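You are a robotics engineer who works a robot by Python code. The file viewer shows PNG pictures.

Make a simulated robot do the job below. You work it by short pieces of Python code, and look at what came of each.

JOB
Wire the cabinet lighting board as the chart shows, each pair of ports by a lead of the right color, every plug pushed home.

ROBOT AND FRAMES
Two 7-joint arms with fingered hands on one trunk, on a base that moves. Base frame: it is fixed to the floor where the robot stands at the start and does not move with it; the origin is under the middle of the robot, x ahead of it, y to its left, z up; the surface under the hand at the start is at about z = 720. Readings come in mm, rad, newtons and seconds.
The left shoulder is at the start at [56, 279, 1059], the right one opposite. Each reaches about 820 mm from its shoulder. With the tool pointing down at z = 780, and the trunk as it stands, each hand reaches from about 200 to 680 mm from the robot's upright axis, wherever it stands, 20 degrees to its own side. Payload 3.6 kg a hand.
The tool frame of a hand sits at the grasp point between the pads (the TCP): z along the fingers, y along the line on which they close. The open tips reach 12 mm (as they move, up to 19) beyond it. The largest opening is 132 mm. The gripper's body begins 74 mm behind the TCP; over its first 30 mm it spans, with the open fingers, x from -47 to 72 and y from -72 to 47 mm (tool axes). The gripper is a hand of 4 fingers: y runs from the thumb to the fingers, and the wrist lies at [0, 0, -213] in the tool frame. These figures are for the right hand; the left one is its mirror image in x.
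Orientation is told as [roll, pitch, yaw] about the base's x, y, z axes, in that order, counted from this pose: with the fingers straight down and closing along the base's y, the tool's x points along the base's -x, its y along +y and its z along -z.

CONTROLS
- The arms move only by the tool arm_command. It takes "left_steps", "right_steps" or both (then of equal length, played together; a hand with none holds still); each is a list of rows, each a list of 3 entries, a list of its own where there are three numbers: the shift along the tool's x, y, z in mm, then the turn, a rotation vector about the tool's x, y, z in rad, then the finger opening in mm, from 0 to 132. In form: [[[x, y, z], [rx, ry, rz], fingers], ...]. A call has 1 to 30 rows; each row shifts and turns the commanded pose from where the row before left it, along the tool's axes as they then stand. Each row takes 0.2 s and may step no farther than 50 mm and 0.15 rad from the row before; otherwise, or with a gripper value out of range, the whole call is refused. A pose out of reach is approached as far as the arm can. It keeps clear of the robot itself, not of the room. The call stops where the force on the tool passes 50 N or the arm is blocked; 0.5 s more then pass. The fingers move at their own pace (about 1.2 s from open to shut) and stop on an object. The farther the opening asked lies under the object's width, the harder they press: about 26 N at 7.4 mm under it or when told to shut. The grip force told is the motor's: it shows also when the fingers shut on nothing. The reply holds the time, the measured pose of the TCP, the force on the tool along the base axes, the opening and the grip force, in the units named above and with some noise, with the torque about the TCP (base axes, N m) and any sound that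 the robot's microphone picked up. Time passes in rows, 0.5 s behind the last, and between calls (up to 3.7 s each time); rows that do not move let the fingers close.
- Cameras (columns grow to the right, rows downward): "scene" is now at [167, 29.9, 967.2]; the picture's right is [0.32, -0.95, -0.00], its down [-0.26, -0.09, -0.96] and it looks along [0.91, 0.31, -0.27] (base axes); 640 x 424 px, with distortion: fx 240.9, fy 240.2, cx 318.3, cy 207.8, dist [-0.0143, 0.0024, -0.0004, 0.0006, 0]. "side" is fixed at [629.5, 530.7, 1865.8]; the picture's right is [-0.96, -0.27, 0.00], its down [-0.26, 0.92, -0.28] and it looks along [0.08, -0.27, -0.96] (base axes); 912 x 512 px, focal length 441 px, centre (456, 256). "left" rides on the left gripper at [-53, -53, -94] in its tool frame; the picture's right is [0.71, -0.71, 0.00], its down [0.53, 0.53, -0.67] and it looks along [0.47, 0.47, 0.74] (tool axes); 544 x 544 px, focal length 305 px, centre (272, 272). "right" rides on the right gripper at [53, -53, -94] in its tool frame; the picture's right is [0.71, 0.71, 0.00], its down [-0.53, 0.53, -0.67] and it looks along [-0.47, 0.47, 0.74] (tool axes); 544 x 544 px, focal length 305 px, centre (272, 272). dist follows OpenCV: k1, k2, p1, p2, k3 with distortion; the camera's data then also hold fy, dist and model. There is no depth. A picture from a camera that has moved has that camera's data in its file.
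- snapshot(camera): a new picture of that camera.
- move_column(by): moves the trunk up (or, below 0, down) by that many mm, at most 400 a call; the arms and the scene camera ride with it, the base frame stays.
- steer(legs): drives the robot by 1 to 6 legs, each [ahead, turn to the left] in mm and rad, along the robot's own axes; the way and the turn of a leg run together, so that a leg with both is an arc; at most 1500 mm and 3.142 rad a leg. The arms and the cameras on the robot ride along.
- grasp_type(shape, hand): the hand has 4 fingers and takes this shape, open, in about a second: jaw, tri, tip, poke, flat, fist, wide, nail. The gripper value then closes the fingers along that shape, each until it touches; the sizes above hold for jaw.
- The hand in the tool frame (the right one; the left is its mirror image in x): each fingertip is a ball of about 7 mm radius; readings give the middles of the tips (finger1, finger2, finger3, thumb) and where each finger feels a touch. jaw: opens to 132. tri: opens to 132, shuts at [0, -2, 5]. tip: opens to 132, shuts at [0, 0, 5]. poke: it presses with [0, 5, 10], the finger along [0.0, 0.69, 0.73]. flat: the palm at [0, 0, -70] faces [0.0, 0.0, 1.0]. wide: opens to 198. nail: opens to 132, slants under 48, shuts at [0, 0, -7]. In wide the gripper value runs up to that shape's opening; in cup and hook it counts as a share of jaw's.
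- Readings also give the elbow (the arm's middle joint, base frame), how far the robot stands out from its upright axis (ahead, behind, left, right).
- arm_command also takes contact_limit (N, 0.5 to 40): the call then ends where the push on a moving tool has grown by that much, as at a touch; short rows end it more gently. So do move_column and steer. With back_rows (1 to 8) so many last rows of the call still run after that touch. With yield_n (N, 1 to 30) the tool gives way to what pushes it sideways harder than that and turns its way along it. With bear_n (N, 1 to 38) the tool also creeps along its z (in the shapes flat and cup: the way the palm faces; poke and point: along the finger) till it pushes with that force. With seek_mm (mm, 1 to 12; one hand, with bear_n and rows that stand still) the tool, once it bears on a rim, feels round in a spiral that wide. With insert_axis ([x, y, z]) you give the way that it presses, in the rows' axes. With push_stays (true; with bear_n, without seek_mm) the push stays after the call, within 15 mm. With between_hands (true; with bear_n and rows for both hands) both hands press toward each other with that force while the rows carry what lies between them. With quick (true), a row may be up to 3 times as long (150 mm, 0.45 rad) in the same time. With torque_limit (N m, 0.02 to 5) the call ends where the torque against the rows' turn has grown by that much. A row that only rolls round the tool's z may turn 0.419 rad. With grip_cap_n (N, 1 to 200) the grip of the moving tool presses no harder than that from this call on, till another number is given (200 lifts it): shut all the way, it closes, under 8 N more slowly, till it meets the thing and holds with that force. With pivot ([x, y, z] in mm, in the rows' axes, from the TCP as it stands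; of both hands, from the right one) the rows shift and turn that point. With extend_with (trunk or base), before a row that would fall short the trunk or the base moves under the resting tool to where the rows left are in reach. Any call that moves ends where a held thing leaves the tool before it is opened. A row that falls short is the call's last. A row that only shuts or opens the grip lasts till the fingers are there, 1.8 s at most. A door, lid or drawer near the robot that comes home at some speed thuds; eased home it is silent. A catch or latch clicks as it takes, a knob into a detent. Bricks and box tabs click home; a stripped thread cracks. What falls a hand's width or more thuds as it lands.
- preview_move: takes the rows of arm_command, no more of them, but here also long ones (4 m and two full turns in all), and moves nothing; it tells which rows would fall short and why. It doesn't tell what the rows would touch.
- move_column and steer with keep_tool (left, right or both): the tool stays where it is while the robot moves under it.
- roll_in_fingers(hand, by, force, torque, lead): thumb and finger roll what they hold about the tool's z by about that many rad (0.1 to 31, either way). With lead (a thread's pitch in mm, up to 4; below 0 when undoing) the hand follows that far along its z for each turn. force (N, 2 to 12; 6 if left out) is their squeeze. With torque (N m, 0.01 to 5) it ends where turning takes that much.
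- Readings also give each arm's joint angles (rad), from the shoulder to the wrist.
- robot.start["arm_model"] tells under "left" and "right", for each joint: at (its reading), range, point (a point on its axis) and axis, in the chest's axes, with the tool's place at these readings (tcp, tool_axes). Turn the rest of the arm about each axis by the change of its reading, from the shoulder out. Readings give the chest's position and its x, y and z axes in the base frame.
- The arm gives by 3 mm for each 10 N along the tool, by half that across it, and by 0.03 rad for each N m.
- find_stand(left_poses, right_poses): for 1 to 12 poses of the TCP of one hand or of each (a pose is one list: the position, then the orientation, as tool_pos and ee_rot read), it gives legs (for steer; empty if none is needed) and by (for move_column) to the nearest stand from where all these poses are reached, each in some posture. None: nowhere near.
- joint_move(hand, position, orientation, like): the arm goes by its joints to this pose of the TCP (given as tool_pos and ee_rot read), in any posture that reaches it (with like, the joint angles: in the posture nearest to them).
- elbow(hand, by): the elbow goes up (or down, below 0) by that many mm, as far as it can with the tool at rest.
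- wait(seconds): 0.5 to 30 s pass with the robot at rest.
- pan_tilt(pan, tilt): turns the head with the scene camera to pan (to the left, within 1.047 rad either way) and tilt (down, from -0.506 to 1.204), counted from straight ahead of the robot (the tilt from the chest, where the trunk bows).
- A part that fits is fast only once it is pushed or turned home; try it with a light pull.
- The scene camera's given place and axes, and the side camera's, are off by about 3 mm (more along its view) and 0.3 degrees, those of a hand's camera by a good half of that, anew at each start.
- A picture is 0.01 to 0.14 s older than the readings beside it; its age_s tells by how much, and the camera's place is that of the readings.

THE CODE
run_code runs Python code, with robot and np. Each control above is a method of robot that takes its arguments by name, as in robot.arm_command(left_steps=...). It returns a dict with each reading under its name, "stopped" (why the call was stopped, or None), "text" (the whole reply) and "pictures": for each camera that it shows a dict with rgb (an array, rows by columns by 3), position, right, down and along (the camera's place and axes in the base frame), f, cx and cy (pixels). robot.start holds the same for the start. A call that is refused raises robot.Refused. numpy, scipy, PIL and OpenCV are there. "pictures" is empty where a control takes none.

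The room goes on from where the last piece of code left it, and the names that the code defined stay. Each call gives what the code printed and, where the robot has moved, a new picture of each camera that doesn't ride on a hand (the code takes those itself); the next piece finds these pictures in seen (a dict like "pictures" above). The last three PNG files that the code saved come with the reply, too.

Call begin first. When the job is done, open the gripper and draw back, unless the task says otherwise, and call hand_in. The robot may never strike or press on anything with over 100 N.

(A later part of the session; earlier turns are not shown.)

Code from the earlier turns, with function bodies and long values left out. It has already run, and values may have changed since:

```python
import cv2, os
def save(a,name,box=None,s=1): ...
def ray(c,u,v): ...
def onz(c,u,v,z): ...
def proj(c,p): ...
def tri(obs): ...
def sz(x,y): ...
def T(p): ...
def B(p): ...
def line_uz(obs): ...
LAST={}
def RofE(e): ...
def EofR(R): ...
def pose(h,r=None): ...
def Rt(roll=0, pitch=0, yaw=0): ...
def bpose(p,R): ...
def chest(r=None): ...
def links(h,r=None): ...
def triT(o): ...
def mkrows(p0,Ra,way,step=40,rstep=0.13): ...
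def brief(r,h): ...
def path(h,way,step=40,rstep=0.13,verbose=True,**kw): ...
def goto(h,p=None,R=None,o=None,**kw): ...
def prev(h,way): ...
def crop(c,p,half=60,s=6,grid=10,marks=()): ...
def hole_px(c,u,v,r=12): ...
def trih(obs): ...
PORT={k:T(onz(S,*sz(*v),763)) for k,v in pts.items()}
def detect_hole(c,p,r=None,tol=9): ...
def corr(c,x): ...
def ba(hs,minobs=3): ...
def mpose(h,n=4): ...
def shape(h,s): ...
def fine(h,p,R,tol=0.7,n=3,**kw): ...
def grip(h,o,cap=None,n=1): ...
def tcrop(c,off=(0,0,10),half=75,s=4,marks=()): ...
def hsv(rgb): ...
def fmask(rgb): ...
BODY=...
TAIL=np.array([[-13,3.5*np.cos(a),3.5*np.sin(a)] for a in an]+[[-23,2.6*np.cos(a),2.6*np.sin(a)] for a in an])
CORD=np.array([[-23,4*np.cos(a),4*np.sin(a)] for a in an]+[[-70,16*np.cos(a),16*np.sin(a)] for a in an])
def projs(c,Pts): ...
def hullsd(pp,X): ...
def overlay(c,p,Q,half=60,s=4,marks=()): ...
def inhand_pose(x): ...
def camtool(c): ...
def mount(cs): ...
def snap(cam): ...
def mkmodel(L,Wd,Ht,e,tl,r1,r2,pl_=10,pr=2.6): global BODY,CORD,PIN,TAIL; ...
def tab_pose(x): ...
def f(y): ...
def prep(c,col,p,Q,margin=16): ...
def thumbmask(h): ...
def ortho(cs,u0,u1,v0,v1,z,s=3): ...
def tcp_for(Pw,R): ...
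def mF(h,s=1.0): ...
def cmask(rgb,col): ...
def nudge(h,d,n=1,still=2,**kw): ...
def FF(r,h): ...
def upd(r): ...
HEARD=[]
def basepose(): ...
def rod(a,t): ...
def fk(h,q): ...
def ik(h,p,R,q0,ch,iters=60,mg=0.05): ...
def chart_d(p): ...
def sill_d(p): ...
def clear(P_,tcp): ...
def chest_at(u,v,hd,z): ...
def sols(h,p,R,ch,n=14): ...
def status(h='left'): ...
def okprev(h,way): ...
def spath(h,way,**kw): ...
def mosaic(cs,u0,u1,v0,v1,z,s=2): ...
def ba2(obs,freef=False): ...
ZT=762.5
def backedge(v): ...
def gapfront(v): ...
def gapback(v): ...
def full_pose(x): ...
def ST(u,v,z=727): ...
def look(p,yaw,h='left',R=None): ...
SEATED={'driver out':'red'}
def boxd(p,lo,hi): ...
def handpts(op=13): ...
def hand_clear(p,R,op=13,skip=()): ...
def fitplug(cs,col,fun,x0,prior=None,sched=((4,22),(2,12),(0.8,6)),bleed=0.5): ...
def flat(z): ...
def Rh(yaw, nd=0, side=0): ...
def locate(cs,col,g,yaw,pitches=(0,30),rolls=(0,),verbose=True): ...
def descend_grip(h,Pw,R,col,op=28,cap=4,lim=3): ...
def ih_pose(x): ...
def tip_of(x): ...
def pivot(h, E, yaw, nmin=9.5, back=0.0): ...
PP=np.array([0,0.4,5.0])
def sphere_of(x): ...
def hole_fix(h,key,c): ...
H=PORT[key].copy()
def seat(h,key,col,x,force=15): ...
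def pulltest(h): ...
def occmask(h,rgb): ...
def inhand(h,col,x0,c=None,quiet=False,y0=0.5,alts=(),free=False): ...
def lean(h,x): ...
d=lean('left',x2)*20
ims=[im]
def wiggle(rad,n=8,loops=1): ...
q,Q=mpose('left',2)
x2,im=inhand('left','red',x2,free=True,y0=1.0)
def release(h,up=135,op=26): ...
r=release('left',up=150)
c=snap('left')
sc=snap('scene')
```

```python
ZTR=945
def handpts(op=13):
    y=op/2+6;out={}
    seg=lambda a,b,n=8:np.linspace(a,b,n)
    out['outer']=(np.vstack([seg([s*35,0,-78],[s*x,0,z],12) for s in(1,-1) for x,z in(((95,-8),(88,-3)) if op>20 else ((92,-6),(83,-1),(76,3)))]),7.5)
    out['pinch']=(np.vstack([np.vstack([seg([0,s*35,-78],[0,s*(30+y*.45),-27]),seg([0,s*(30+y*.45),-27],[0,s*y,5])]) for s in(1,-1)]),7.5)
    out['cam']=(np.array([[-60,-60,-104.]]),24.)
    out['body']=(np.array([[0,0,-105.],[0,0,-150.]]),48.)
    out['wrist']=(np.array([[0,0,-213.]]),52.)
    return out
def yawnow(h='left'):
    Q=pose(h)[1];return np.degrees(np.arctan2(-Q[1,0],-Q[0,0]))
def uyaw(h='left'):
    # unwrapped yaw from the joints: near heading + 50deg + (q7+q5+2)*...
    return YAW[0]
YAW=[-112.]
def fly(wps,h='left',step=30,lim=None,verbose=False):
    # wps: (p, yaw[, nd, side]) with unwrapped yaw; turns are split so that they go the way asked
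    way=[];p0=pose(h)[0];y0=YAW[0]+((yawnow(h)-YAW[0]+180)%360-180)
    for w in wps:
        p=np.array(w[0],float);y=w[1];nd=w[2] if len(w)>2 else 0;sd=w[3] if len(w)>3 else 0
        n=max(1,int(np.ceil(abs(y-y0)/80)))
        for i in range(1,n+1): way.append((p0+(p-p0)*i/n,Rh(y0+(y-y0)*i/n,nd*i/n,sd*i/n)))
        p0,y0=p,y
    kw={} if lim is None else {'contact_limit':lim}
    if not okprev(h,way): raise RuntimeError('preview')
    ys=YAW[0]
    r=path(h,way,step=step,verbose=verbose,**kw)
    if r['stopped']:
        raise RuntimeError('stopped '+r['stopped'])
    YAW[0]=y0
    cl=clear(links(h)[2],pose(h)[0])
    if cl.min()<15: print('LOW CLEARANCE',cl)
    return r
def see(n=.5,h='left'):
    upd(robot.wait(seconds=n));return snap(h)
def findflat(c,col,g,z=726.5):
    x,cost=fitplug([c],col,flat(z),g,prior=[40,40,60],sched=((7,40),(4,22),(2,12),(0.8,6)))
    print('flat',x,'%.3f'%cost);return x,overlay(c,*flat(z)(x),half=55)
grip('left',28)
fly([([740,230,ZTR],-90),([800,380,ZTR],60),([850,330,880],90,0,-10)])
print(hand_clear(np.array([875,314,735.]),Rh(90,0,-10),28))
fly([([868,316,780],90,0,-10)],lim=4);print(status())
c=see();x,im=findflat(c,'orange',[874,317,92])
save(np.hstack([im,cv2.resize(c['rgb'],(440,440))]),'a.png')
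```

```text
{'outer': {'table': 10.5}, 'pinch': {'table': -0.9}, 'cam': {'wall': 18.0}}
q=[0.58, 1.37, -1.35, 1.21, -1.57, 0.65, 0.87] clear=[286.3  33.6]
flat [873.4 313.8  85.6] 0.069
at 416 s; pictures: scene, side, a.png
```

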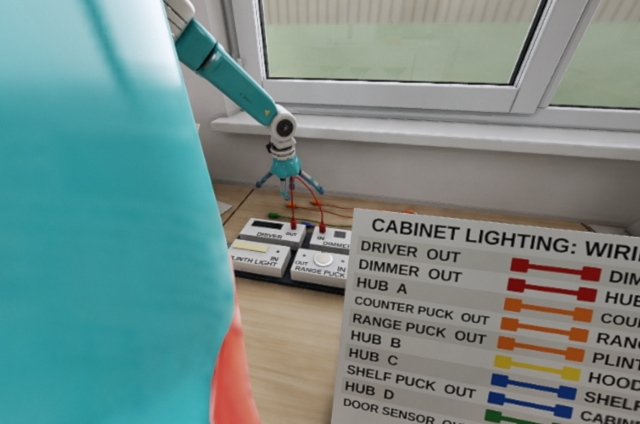

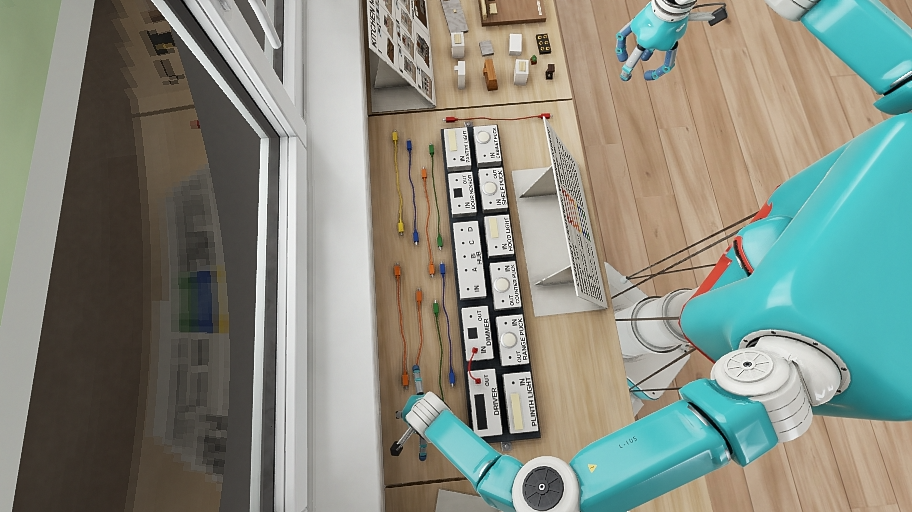

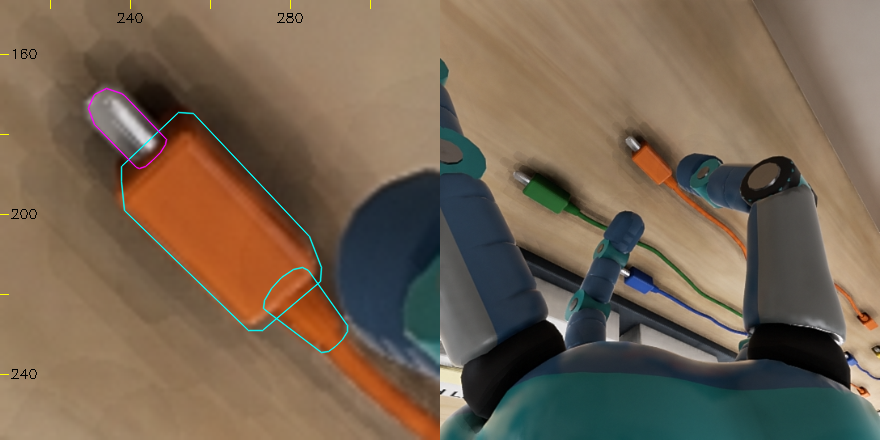

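```python
def pick(col,x,z=726.5,nd=0,side=0,op=27,dz=1.6,h='left',shift=0):
    yaw=YAW[0]+((x[2]-YAW[0]+180)%360-180);R=Rh(yaw,nd,side)
    hd=np.array([np.cos(np.radians(yaw)),np.sin(np.radians(yaw)),0])
    Pw=np.array([x[0],x[1],z+dz+abs(np.sin(np.radians(side)))*(op/2+6)])+hd*shift
    p=tcp_for(Pw,R);print('clear',hand_clear(p,R,op))
    grip(h,op);fly([(p+[0,0,16],yaw,nd,side)],lim=4,step=15)
    fine(h,p+[0,0,13],R,tol=0.8)
    r=goto(h,p,R,step=2,verbose=False,contact_limit=3)
    q,Q=mpose(h,2);e=q-p
    if np.linalg.norm(e[:2])>1.3 or (e[2]>1.2 and not r['stopped']):
        nudge(h,-e,2,0,contact_limit=3);q,Q=mpose(h,2);e=q-p
    print('at',e,FF(LAST,h),LAST.get(h+'_touch'))
    if np.linalg.norm(e)>3: raise RuntimeError('not at grasp')
    r=grip(h,0,cap=4,n=3);t=r.get(h+'_touch');print('op',r[h+'_opening'],t)
    if not(t and t[1] and t[3]) or r[h+'_opening']<6: raise RuntimeError('no grip')
    goto(h,q+[0,0,22],R,step=6,verbose=False,contact_limit=4)
    return inhand(h,col,[0,0,6,-nd])
IH,im=pick('orange',x,side=-6);ims=[im]
fly([([835,290,800],90),([815,200,870],60),([790,110,860],10),([backedge(95)+19,95,800],0)],lim=4,step=20)
print(status());c=snap('left');ims.append(cv2.resize(c['rgb'],(440,440)))
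pivot('left',[backedge(95),95],0)
c=snap('left');IH,im=inhand('left','orange',[0,0,6,60],c,alts=(40,));ims+=[im,cv2.resize(c['rgb'],(440,440))]
save(np.hstack(ims),'a.png',s=.85)
```

```text
clear {'outer': {'table': 11.1}, 'pinch': {'table': 1.1}, 'cam': {'wall': 8.0}, 'wrist': {'wall': 23.4}}
at [ 1.  -0.1  0.1] [-0.   0.4  0. ] None
op 7.1 [None, [0.0, 7.0, 6.6], None, [-0.2, -6.2, 4.8]]
in hand [-0.7, 0.8, 8.6, 0.4, -2.0, 1.1] cost 0.085 pinch in plug [-0.7 -0.1 -3.6] tip [-23.7   1.6   8.8] touch ([-0.1, 7.3, 5.8], [0.0, -7.0, 4.8])
q=[0.89, 1.08, -1.38, 1.36, -1.7, 1.02, -0.22] clear=[193.5 117.3]
pivot end [ 0.8 -0.  -0.6] [ 2.5  0.1 -0.4]
in hand [1.2, 0.7, 9.6, 66.3, 2.5, -0.1] cost 0.113 pinch in plug [-3.7  0.2 -2.9] tip [-8.  -0.3 30.6] touch ([-0.1, 6.9, 4.8], [-0.1, -6.0, 4.8])
at 458 s; pictures: scene, side, a.png
```

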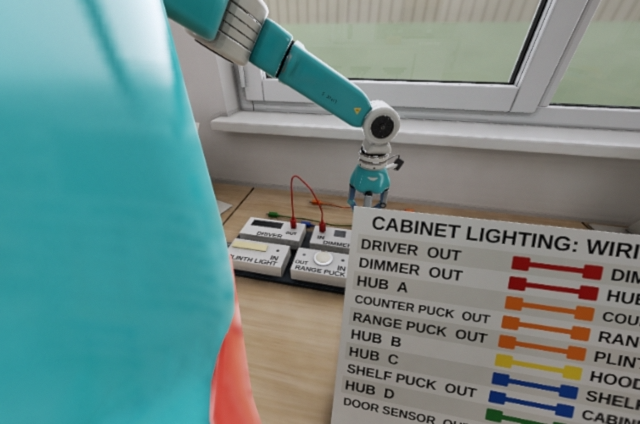

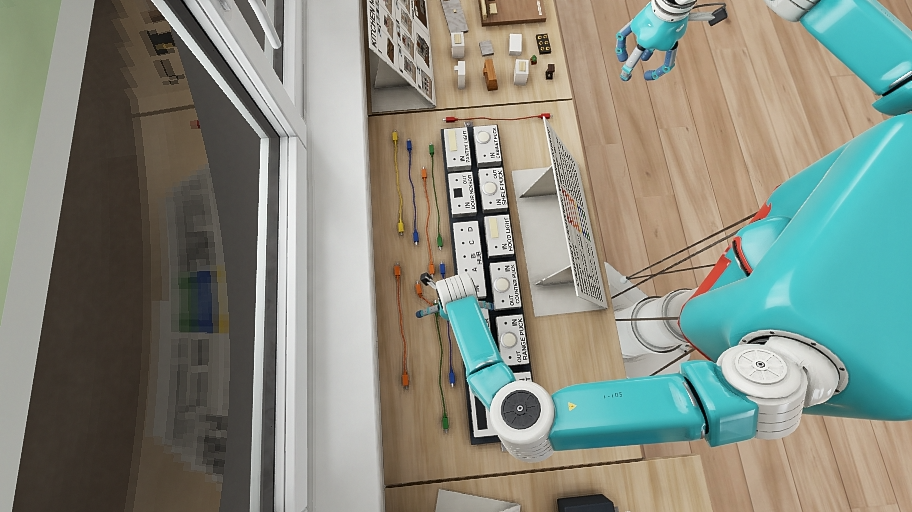

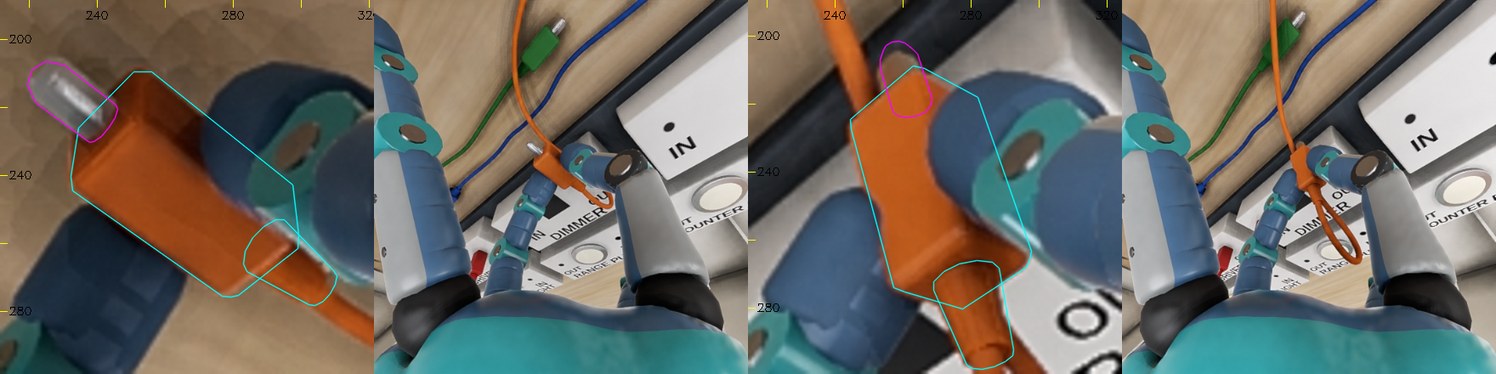

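```python
grip('left',0,cap=6)
fly([([800,70,900],30),([810,60,1030],70)],lim=4,step=25)
fly([([715,-30,1040],110)],step=20);print(status())
upd(robot.wait(seconds=2))
c=snap('left');sc=snap('scene');IH,im=inhand('left','orange',IH,c)
save(np.hstack([c['rgb'],cv2.resize(im,(544,544)),cv2.resize(crop(sc,[715,-30,960],70,4),(544,544))]),'a.png',s=.85)
```

```text
q=[1.32, 1.04, -1.24, 1.51, -1.55, 1.52, 1.94] clear=[200.2 236.7]
in hand [1.7, 0.8, 10.7, 69.6, -1.0, -1.2] cost 0.113 pinch in plug [-4.7 -0.  -3.6] tip [-6.3  1.2 32.2] touch ([-0.8, 7.8, 4.6], [0.3, -5.8, 5.5])
at 474 s; pictures: scene, side, a.png
```

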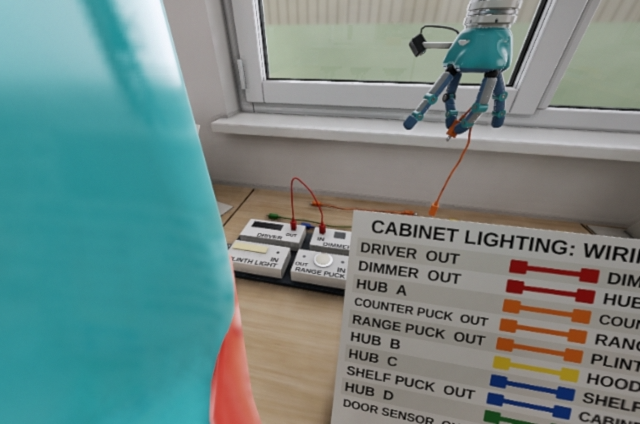

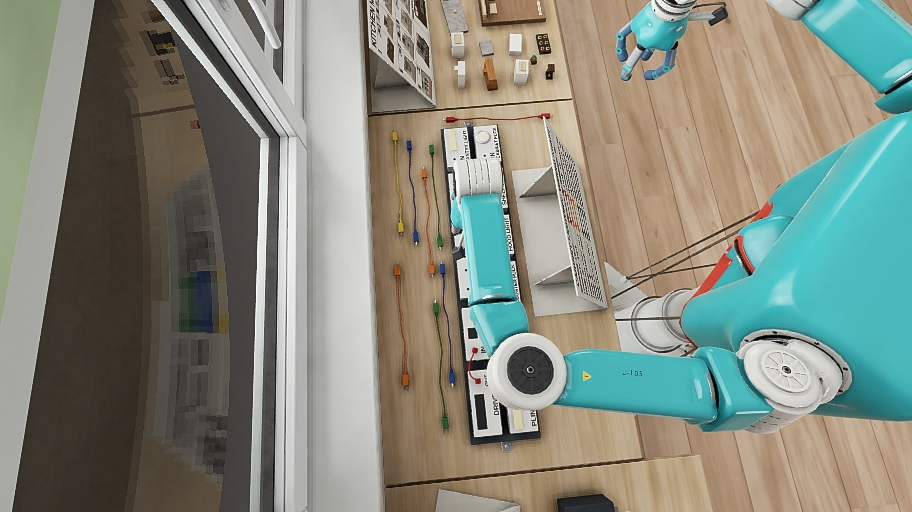

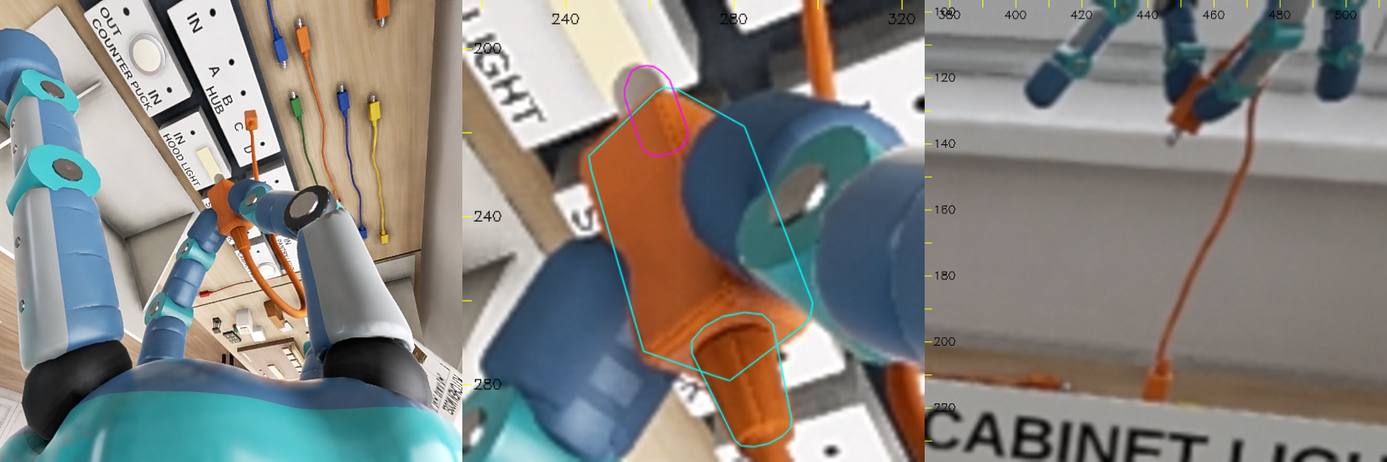

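```python
def occmask(h,rgb):
    m=thumbmask(h).copy();f=cv2.dilate(fmask(rgb).astype(np.uint8),np.ones((3,3)))>0
    reg=np.zeros((544,544),np.uint8);cv2.fillPoly(reg,[np.array([(257,240),(262,212),(330,200),(330,285),(290,278),(262,255)],np.int32)],1)
    cv2.circle(reg,(252,252),13,1,-1)
    return m|(f&(reg>0))
IH,im=inhand('left','orange',IH,c)
p2,e=tri([(c,294.5,141),(sc,442.5,213)]);off=p2-pose('left')[0];print(p2,e,off)
td=np.array([716,-72,ZT+23])-off;print(td)
fly([(td+[0,0,30],110),(td,110),(td+[-8,40,-25],110),([675,75,880],110),([648,115,825],110)],step=12,lim=4)
c=see();sc=snap('scene');print(status())
save(np.hstack([im,cv2.resize(c['rgb'],(440,440))]),'a.png')
```

```text
in hand [1.5, 0.8, 10.3, 70.7, -2.1, -1.1] cost 0.099 pinch in plug [-4.5 -0.1 -3.2] tip [-6.1  1.6 32. ] touch ([-0.8, 7.8, 4.6], [0.3, -5.8, 5.5])
[723.1 -57.1 854.9] [array([0.6, 2.8]), array([-1.3,  0.1])] [   8.8  -26.9 -183.7]
[707.2 -45.1 969.2]
q=[0.83, 1.2, -1.41, 1.88, -1.98, 1.06, 2.17] clear=[ 84.8 233.8]
at 492 s; pictures: scene, side, a.png
```

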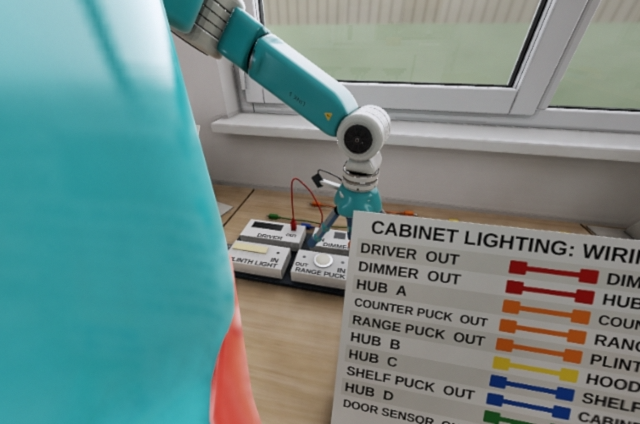

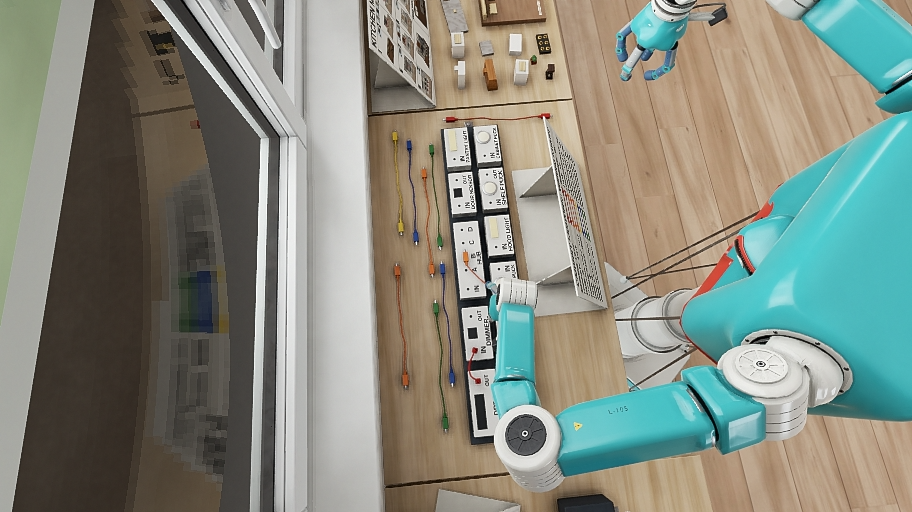

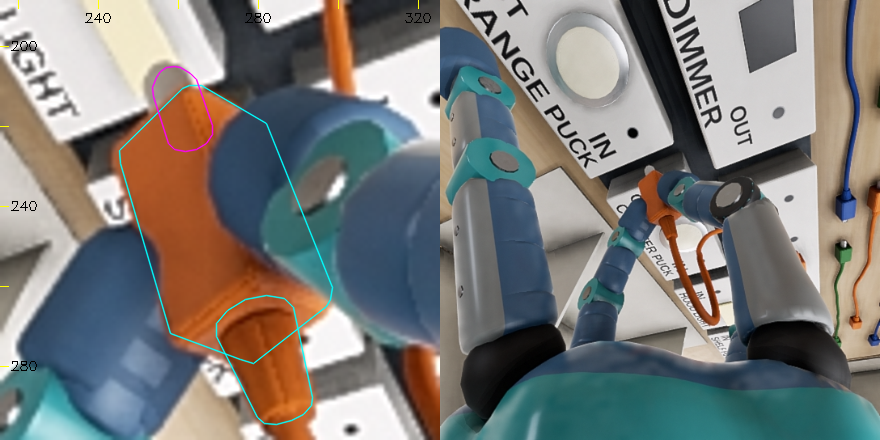

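```python
h_,s_,v_=hsv(c['rgb']);print(h_[232,240:256],s_[232,240:256].round(2).tolist(),v_[232,240:256],sep='\n')
d=camtool(c);m=cmask(c['rgb'],'orange');o=occmask('left',c['rgb'])
d['rgb']=np.dstack([m*255,o*120,o*0]).astype(np.uint8)
IH,im=inhand('left','orange',IH,c);x3,im3=inhand('left','orange',IH,c,free=True)
save(np.hstack([im,overlay(d,*ih_pose(IH),half=55),im3]),'a.png')
```

```text
[15. 12. 15.  8.  7.  8.  9.  9. 10. 10. 10. 10. 10. 10. 10. 10.]
[0.04, 0.04, 0.03, 0.03, 0.07, 0.19, 0.52, 0.75, 0.79, 0.81, 0.8, 0.8, 0.79, 0.8, 0.8, 0.8]
[114. 125. 139. 146. 180. 206. 153. 149. 160. 161. 160. 161. 163. 161. 159. 158.]
in hand [1.7, 0.8, 10.4, 72.6, -1.8, -1.1] cost 0.102 pinch in plug [-4.6 -0.1 -3.2] tip [-5.2  1.5 32.3] touch ([-0.2, 6.3, 4.4], [0.5, -5.4, 5.1])
in hand [2.1, 1.3, 11.3, 72.5, -2.0, -2.8] cost 0.096 pinch in plug [-5.4  0.  -3.9] tip [-4.9  2.1 33.2] touch ([-0.2, 6.3, 4.4], [0.5, -5.4, 5.1])
at 492 s; pictures: a.png
```

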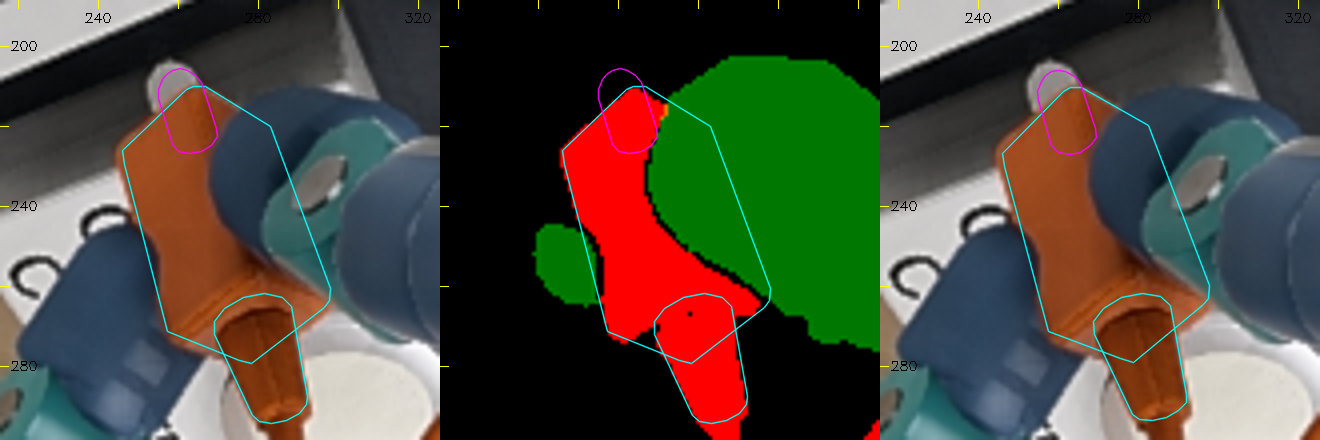

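```python
from scipy import ndimage as ndi
def cmask(rgb,col):
    h,s,v=hsv(rgb)
    if col=='red': return ((h<5)|(h>168))&(s>0.45)&(v>30)
    if col=='orange': return (h>=5)&(((h<13)&(s>0.55))|((h<17)&(s>0.68)))&(v>45)
    if col=='yellow': return (h>=20)&(h<34)&(s>0.56)&(v>50)
    if col=='green': return (h>=45)&(h<78)&(s>0.38)&(v>20)
    if col=='blue': return (h>=107)&(h<125)&(s>0.64)&(v>30)
def matte(c,col):
    if c.get('_m',(None,))[0]==col: return c['_m'][1]
    rgb=c['rgb'].astype(float);m=cmask(c['rgb'],col);core=ndi.binary_erosion(m)
    if not core.any(): return m.astype(float)
    d1,i1=ndi.distance_transform_edt(~core,return_indices=True)
    out=(d1>3.5)&~m;d2,i2=ndi.distance_transform_edt(~out,return_indices=True)
    Fg=rgb[i1[0],i1[1]];Bg=rgb[i2[0],i2[1]]
    ch=lambda a:a-0.85*a.mean(2,keepdims=True)
    a=((ch(rgb)-ch(Bg))*(ch(Fg)-ch(Bg))).sum(2)/np.maximum(((ch(Fg)-ch(Bg))**2).sum(2),60)
    a=np.where(core,1,np.where(out,0,np.clip(a,0,1)))
    a=np.where(d1>3.5,m*1.0,a);a=np.clip((a-.2)/.6,0,1)
    c['_m']=(col,a);return a
def prep(c,col,p,Q,margin=16):
    A=matte(c,col);m=A>0.5
    if c.get('occ') is not None: fm=c['occ']&~m
    else: fm=cv2.dilate((fmask(c['rgb'])&~m).astype(np.uint8),np.ones((3,3)))>0
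    pp=projs(c,np.vstack([BODY,TAIL])@Q.T+p)
    x0,y0=np.maximum(pp.min(0)-margin,0).astype(int);x1,y1=np.minimum(pp.max(0)+margin,[c['rgb'].shape[1]-1,c['rgb'].shape[0]-1]).astype(int)
    yy,xx=np.mgrid[y0:y1,x0:x1];X=np.stack([xx.ravel()+.5,yy.ravel()+.5],1)
    if len(X)==0: return X,np.zeros(0)
    M=A[y0:y1,x0:x1].ravel();W=~(fm[y0:y1,x0:x1].ravel()&(M<.5))
    sb=hullsd(projs(c,BODY@Q.T+p),X);st=hullsd(projs(c,TAIL@Q.T+p),X);sc_=hullsd(projs(c,CORD@Q.T+p),X)
    W&=~((sc_<0)&(np.minimum(sb,st)>0.5)&(M>0))
    W&=np.minimum(sb,st)<margin
    return X[W],M[W]
def inhand(h,col,x0,c=None,quiet=False,y0=0.5,alts=(),free=False):
    c=c or snap(h);ct=camtool(c);ct['occ']=occmask(h,c['rgb']);best=None
    for pt in (x0[3],)+tuple(alts):
        xx=[x0[0],y0,x0[2],pt,0,0]
        x,cost=fitplug([ct],col,ih_pose,xx,prior=[10,0.6,10,60,10,5] if free else [10,0.4,10,60,4,3],sched=((3,14),(1.5,8),(0.8,4)))
        if best is None or cost<best[1]: best=(x,cost)
    x,cost=best;p,Q=ih_pose(x)
    rel=Q.T@(np.array([0,x[1],5.0])-p)
    if not quiet: print('ih',np.round(x,1).tolist(),'c%.3f'%cost,'pinch',rel[[0,2]],'tip',p+23*Q[:,0])
    COST[0]=cost
    return x,overlay(ct,p,Q,half=55)
COST=[0]
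IH,im=inhand('left','orange',IH,c)
def tipin(key,yaw,col,x,h='left',nd=0):
    H=PORT[key];R=Rh(yaw,nd);ims=[]
    print('clear',hand_clear(H+[0,0,17],R,13))
    p=H+[0,0,24]-R@sphere_of(x);fly([(p,yaw,nd)],lim=4,step=12)
    c=see();x,im=inhand(h,col,x,c);print('hole seen off',hole_fix(h,key,c))
    sp=sphere_of(x)
    p=H+[0,0,6.5]-R@sp;goto(h,p,R,step=5,contact_limit=4,verbose=False);fine(h,p,R,tol=0.55,n=4)
    c=snap(h);q,Q=pose(h);ims.append(overlay(camtool(c),*ih_pose(x),half=55,marks=[Q.T@(H-q)]))
    r=goto(h,H+[0,0,-2.2]-R@sp,R,step=1,contact_limit=3,verbose=False)
    q,Q=mpose(h,2);x,im=inhand(h,col,x);e=q+Q@sphere_of(x)-H;print('sphere',e,FF(LAST,h));ims.append(im)
    return x,e,ims
def standup(key,yaw,col,x,h='left',nd=0):
    H=PORT[key];R=Rh(yaw,nd);sp=sphere_of(x)
    off=sp-PP;L=np.hypot(off[0],off[2]);a0=np.degrees(np.arctan2(off[2],-off[0]));need=90-nd-x[3];way=[]
    for f_ in (0.33,0.66,1.0):
        a=np.radians(a0+need*f_);s_=PP+np.array([-L*np.cos(a),off[1],L*np.sin(a)])
        way.append((H+[0,0,-1.5-1.3*f_]-R@s_,R))
    r=path(h,way,step=0.9,contact_limit=7,verbose=False)
    x=x.copy();x[3]=88-nd
    for i in range(5):
        q,Q=mpose(h,1);x,im=inhand(h,col,x,free=True,y0=0.8,quiet=True);ln=np.degrees(lean(h,x));e=q+Q@sphere_of(x)-H;F=FF(LAST,h)
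        print(' lean',ln,'sphere',e,'F',F,'c%.3f'%COST[0],x[:4])
        if np.linalg.norm(e[:2])>3.2: return x,False,im
        if np.linalg.norm(ln)<2.8: break
        d=np.radians(ln)*19;d*=min(1,4/np.linalg.norm(d))
        nudge(h,[d[0],d[1],-0.7 if F[2]<1.2 else (0.7 if F[2]>4 else 0)],3,1)
    return x,True,im
def push(key,col,x,h='left',force=14):
    H=PORT[key];n0=len(HEARD);grip(h,0,cap=13,n=1);still=[[[0,0,0],[0,0,0],0]]
    for k,(rad,fo) in enumerate(((1.0,force),(1.8,force+3))):
        r=upd(robot.arm_command(**{h+'_steps':still*5+wiggle(rad)+still*3},bear_n=fo))
        ok=any('snap' in str(s[1]) for s in HEARD[n0:])
        q,Q=mpose(h,1);x,im=inhand(h,col,x,free=True,y0=1.0,quiet=True)
        print(' push: tip',q+Q@tip_of(x)-H,'lean',np.degrees(lean(h,x)),'F',FF(LAST,h),r['stopped'],'snap',ok,x[:4])
        if ok or r['stopped']: break
        d=lean(h,x)*16
        if np.linalg.norm(d)>4.5: break
        nudge(h,[d[0],d[1],3],3,1)
    return x,ok,im
def insert(key,yaw,col,x,h='left',nd=0,up=160):
    x,e,ims=tipin(key,yaw,col,x,h,nd)
    try:
        if e[2]>1.8 or np.linalg.norm(e[:2])>2.5: print('TIP NOT IN');return x,False
        x,ok,im=standup(key,yaw,col,x,h,nd);ims.append(im)
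        if not ok: print('TIP LEFT THE HOLE');return x,False
        x,ok,im=push(key,col,x,h);ims.append(im)
        if not ok: print('NO SNAP');return x,False
        if not pulltest(h): print('PULL FAILED');return x,False
        SEATED[key]=col;r=release(h,up=up);print('SEATED',key,len(SEATED));return x,True
    finally: save(np.hstack(ims),'a.png',s=.75)
IH,ok=insert('range in',110,'orange',IH)
```

```text
ih [1.1, 0.6, 9.2, 67.7, 0.3, 0.0] c0.014 pinch [-3.4 -2.6] tip [-7.6  0.5 30.5]
clear {'outer': {'board': 6.5}, 'pinch': {'board': 4.5}}
ih [1.1, 0.6, 8.9, 68.2, -0.4, -0.1] c0.014 pinch [-3.3 -2.5] tip [-7.5  0.8 30.3]
hole seen off [-0.7  0.4]
ih [1.5, 0.6, 8.8, 70.0, -0.4, -0.4] c0.014 pinch [-3.1 -2.8] tip [-6.3  0.7 30.4]
sphere [-0.7 -0.2  0.1] [ 0.2 -0.7  1.8]
 lean [-2.1  1.7] sphere [ 0.3 -0.1 -0.7] F [ 0.4 -1.2  3.8] c0.022 [ 2.5  0.7  7.2 87.7]
  HEARD snap
 push: tip [  0.6   0.  -10.3] lean [0.1 0.8] F [-0.7  1.3 14.2] None snap True [ 2.3  0.9  5.3 89.3]
pull [-1.2 -1.9 -2.6] rose 2.5
left p=[637.7 133.3 943.4] rpy=[  0.   -0.2 110.2] F=[-1.2  0.7  0.7] op=26.8 gf=0.0 elb=[ 678.7  401.  1259.1] stop=None
SEATED range in 3
at 525 s; pictures: scene, side, a.png
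```

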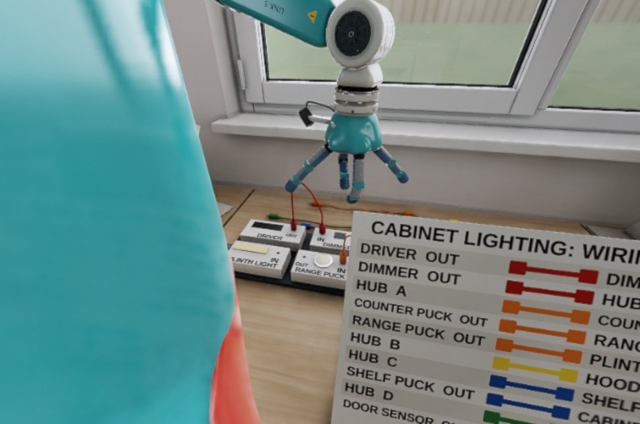

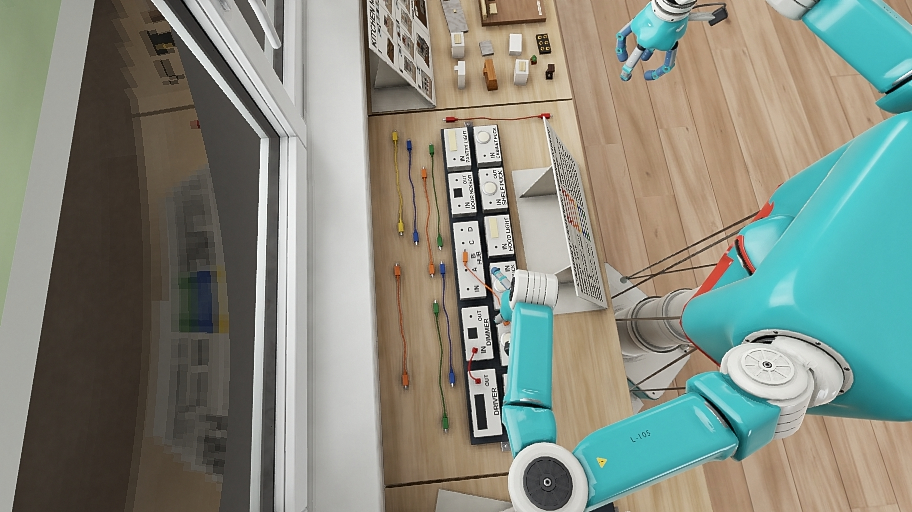

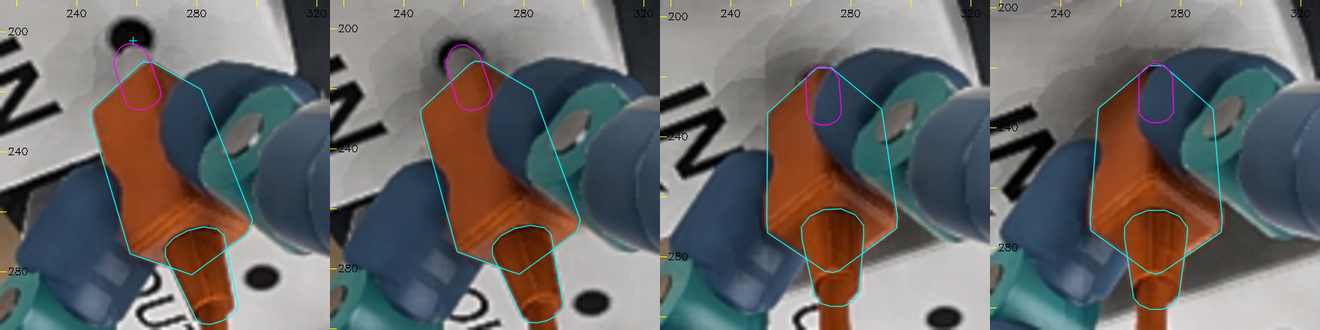

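```python
g=ST(465.5,257,770);print(g)
def survey(col,g,yaw,z=850,yaw2=None,pitches=(0,25)):
    fly([([g[0],g[1],ZTR],yaw if yaw2 is None else yaw2),([g[0],g[1],z+30],yaw if yaw2 is None else yaw2)],lim=4);ca=see()
    fly([([g[0],g[1],z-20],yaw)],lim=4);cb=see()
    x0,cst=fitplug([cb],col,flat(g[2]),[g[0],g[1],yaw],prior=[40,40,60],sched=((7,40),(4,22),(2,12)))
    x,cost=locate([ca,cb],col,[x0[0],x0[1],g[2]],x0[2],pitches=pitches)
    save(np.hstack([overlay(c,*full_pose(x),half=55) for c in(ca,cb)]+[cv2.resize(cb['rgb'],(440,440))]),'a.png',s=.8)
    print(status());return x
x=survey('orange',[g[0]-3,g[1]+2,769.5],-85,yaw2=-20)
```

```text
[723.9 -50.1 770. ]
   [719.8 -42.9 761.1 -96.6   2.6  12.6] 0.334
   [719.5 -42.6 759.  -98.5  15.3  10.9] 0.333
q=[1.08, 0.73, -1.41, 1.1, -1.7, 1.14, -1.61] clear=[155.  163.9]
at 540 s; pictures: scene, side, a.png
```

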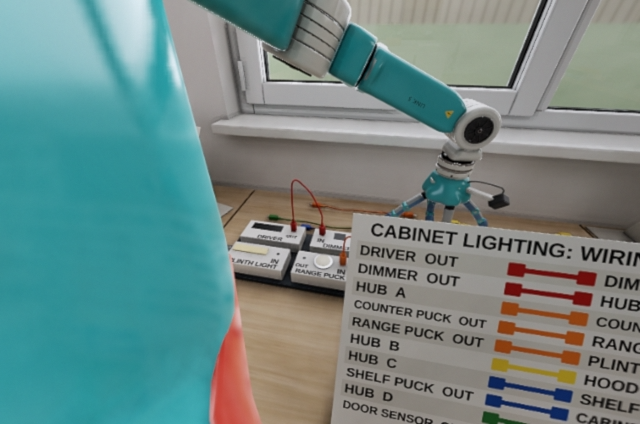

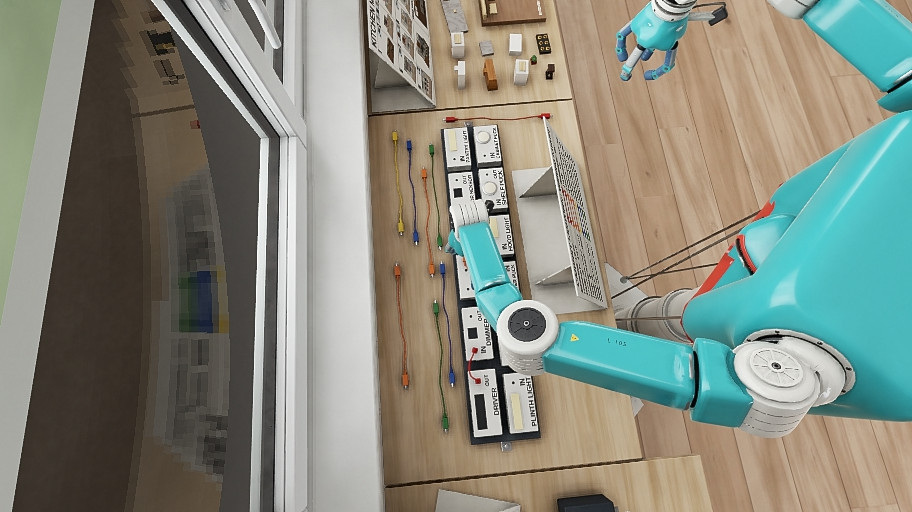

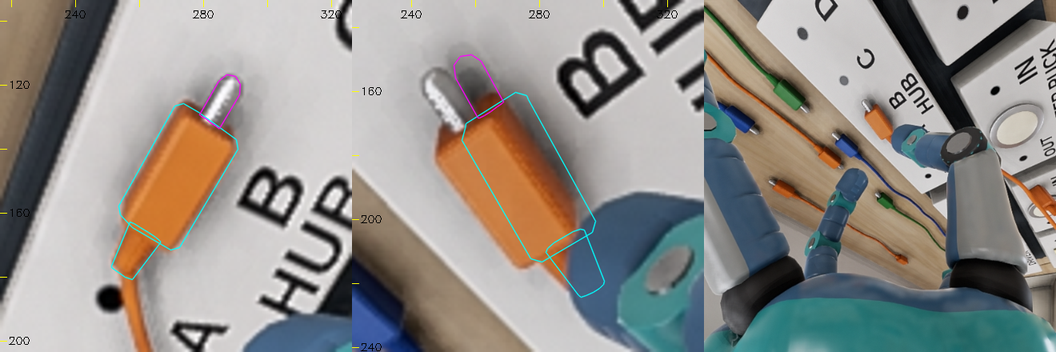

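```python
def relook(col,x,z,nd=0,side=0,op=30,hs=(45,19),h='left'):
    grip(h,op);ims=[]
    for hh in hs:
        yaw=YAW[0]+((x[2]-YAW[0]+180)%360-180)
        fly([(tcp_for([x[0],x[1],z+hh],Rh(yaw,nd,side)),yaw,nd,side)],lim=4,step=12)
        c=see();x,im=findflat(c,col,x,z);ims.append(im)
    return x,ims
x,im=findflat(snap('left'),'orange',[725,-45,-95],769.5)
x,ims=relook('orange',x,769.5)
IH,im=pick('orange',x,z=769.3,dz=1.2);ims.append(im)
c=snap('left');ims.append(cv2.resize(c['rgb'],(440,440)))
save(np.hstack(ims),'a.png',s=.75)
```

```text
flat [ 716.2  -45.3 -107.5] 0.967
flat [720.5 -47.7 -96.2] 0.356
flat [720.2 -47.5 -95.6] 0.039
clear {'outer': {'board': 9.0}, 'pinch': {'board': 1.0}}
at [ 0.6 -0.5  0. ] [0.  0.1 0.1] None
op 8.2 [None, [-0.9, 7.8, 5.5], None, [-0.1, -4.2, 6.0]]
ih [1.2, 0.7, 5.8, -1.9, -0.3, -0.2] c0.223 pinch [ 1.2 -0.7] tip [-21.8   0.8   5. ]
at 557 s; pictures: scene, side, a.png
```

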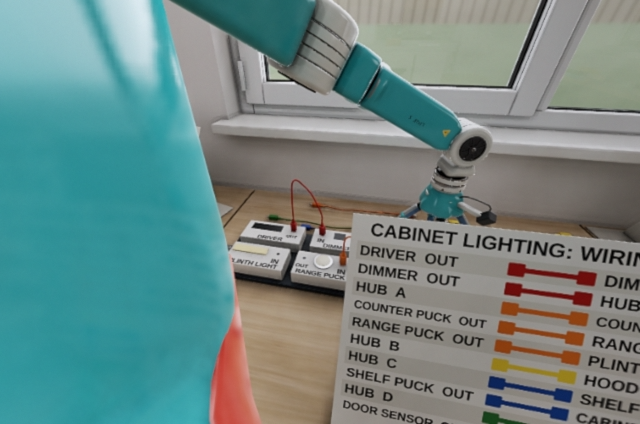

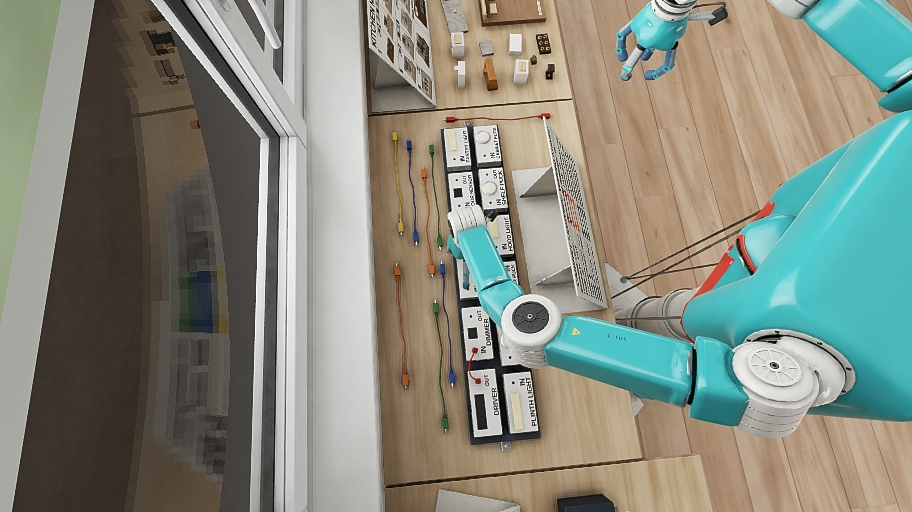

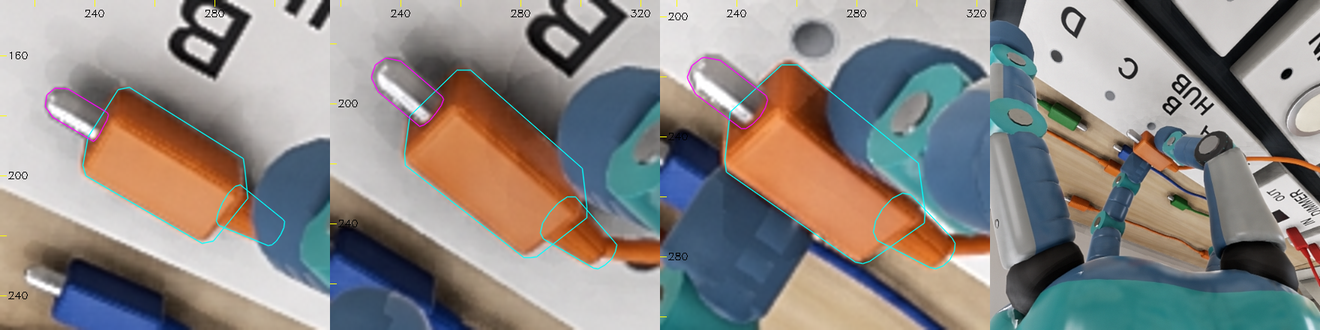

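```python
def cmask(rgb,col):
    h,s,v=hsv(rgb)
    if col=='red': m=((h<5)|(h>168))&((s>0.45)|((s>0.33)&(v>150)))&(v>30)
    if col=='orange': m=(h>=5)&(((h<13)&((s>0.55)|((s>0.4)&(v>195))))|((h<17)&(s>0.68)))&(v>45)
    if col=='yellow': m=(h>=21)&(h<34)&((s>0.56)|((s>0.42)&(v>190)))&(v>50)
    if col=='green': m=(h>=45)&(h<78)&(s>0.33)&(v>20)
    if col=='blue': m=(h>=107)&(h<125)&((s>0.64)|((h>=111)&(s>0.5)))&(v>30)
    return m
def station(v,col,via=(),yaw=0,E=None):
    E=[backedge(v),v] if E is None else E
    n=np.array([np.cos(np.radians(yaw)),np.sin(np.radians(yaw))])
    print('station clear',hand_clear(tcp_for([*(np.array(E)+9.5*n),753],Rh(yaw,5.5)),Rh(yaw,5.5)))
    fly(list(via)+[([*(np.array(E)+19*n),800],yaw)],lim=4,step=20)
    pivot('left',E,yaw)
    c=snap('left');x,im=inhand('left',col,[0,0,7,62],c,alts=(40,))
    save(np.hstack([im,cv2.resize(c['rgb'],(440,440))]),'b.png',s=.75)
    if not(48<x[3]<85) or COST[0]>0.12: raise RuntimeError('check pivot')
    return x
IH=station(92,'orange',via=[([745,10,815],-65),([762,70,812],-25)])
grip('left',0,cap=6)
fly([([760,85,825],-55),([700,78,825],-85),([660,82,825],-120)],lim=4,step=15)
IH,ok=insert('counter out',-125,'orange',IH)
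```

```text
station clear {'outer': {'board': -5.9, 'table': 20.7}, 'pinch': {'board': 1.8}}
pivot end [-0.2 -1.8  0.8] [ 0.7 -0.   0. ]
ih [0.4, 0.5, 5.7, 59.7, -0.3, 0.1] c0.030 pinch [-0.4 -0.7] tip [-11.2   0.6  25.5]
clear {'outer': {'board': 6.5, 'plugs': 19.5}, 'pinch': {'board': 4.5}}
ih [0.7, 0.5, 5.5, 60.6, 0.1, 0.1] c0.031 pinch [-0.1 -0.9] tip [-10.6   0.4  25.6]
hole seen off [-0.9  0.4]
left p=[643.5  84.7 786.1] rpy=[   0.1   -0.1 -125.3] F=[0.6 0.8 2.2] op=4.8 gf=6.1 elb=[ 677.5  314.1 1176.7] stop=stopped in row 8 (left hand): the force on the tool changed by as much as was asked; the commanded pose now lies on the row's line, as far along as the tool got
ih [0.8, 0.4, 4.7, 62.3, -0.9, 0.2] c0.037 pinch [ 0.6 -0.6] tip [-9.9  0.8 25. ]
sphere [0.5 1.1 0.8] [1.1 0.7 3.1]
 lean [-1.2  1.9] sphere [-0.7  0.9 -1.3] F [0.5 0.9 4.2] c0.076 [ 0.8  0.9  2.6 90.9]
  HEARD snap
 push: tip [  1.8   0.6 -11.9] lean [-0.1  0.8] F [ 0.   4.3 14.2] None snap True [ 2.   0.8  1.6 90.6]
pull [ 1.1  1.4 -2.3] rose 2.5
left p=[639.   75.4 941.8] rpy=[   0.2   -0.1 -124.8] F=[0.4 0.2 0.1] op=27.4 gf=0.1 elb=[ 694.7  342.  1260. ] stop=None
SEATED counter out 4
at 617 s; pictures: scene, side, b.png, a.png
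```

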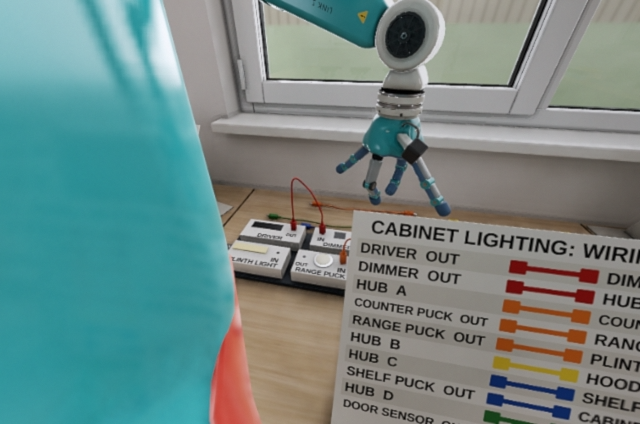

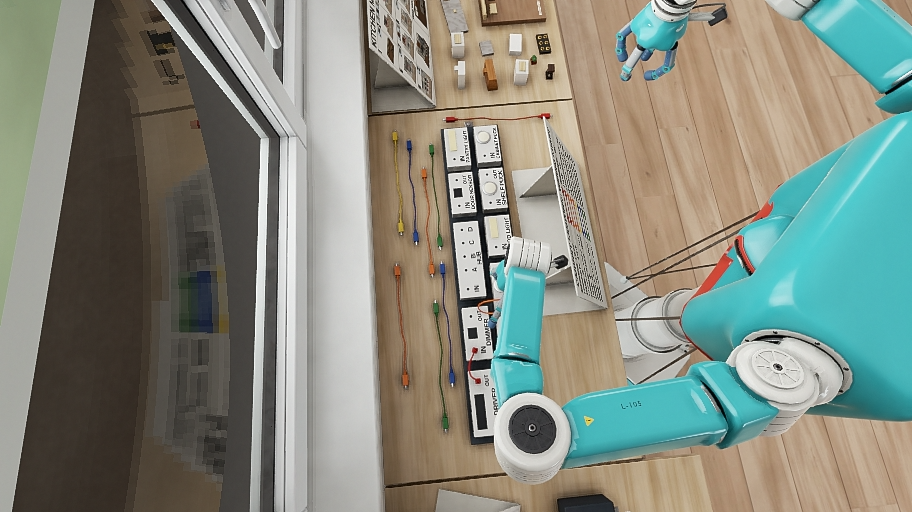

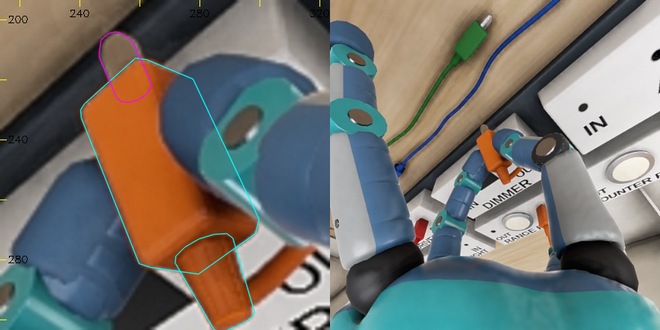

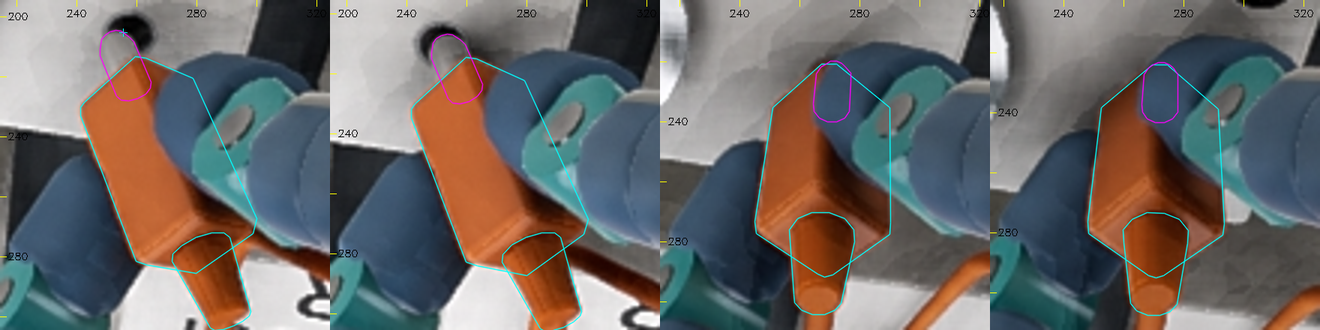

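```python
fly([([800,200,960],-135)]);w1=see()
fly([([820,240,860],-135)],lim=4);w2=see();print(status())
save(np.hstack([w1['rgb'],w2['rgb']]),'a.png')
```

```text
q=[0.81, 1.44, -1.42, 1.45, -1.48, 0.92, -2.91] clear=[279.5  61.6]
at 626 s; pictures: scene, side, a.png
```

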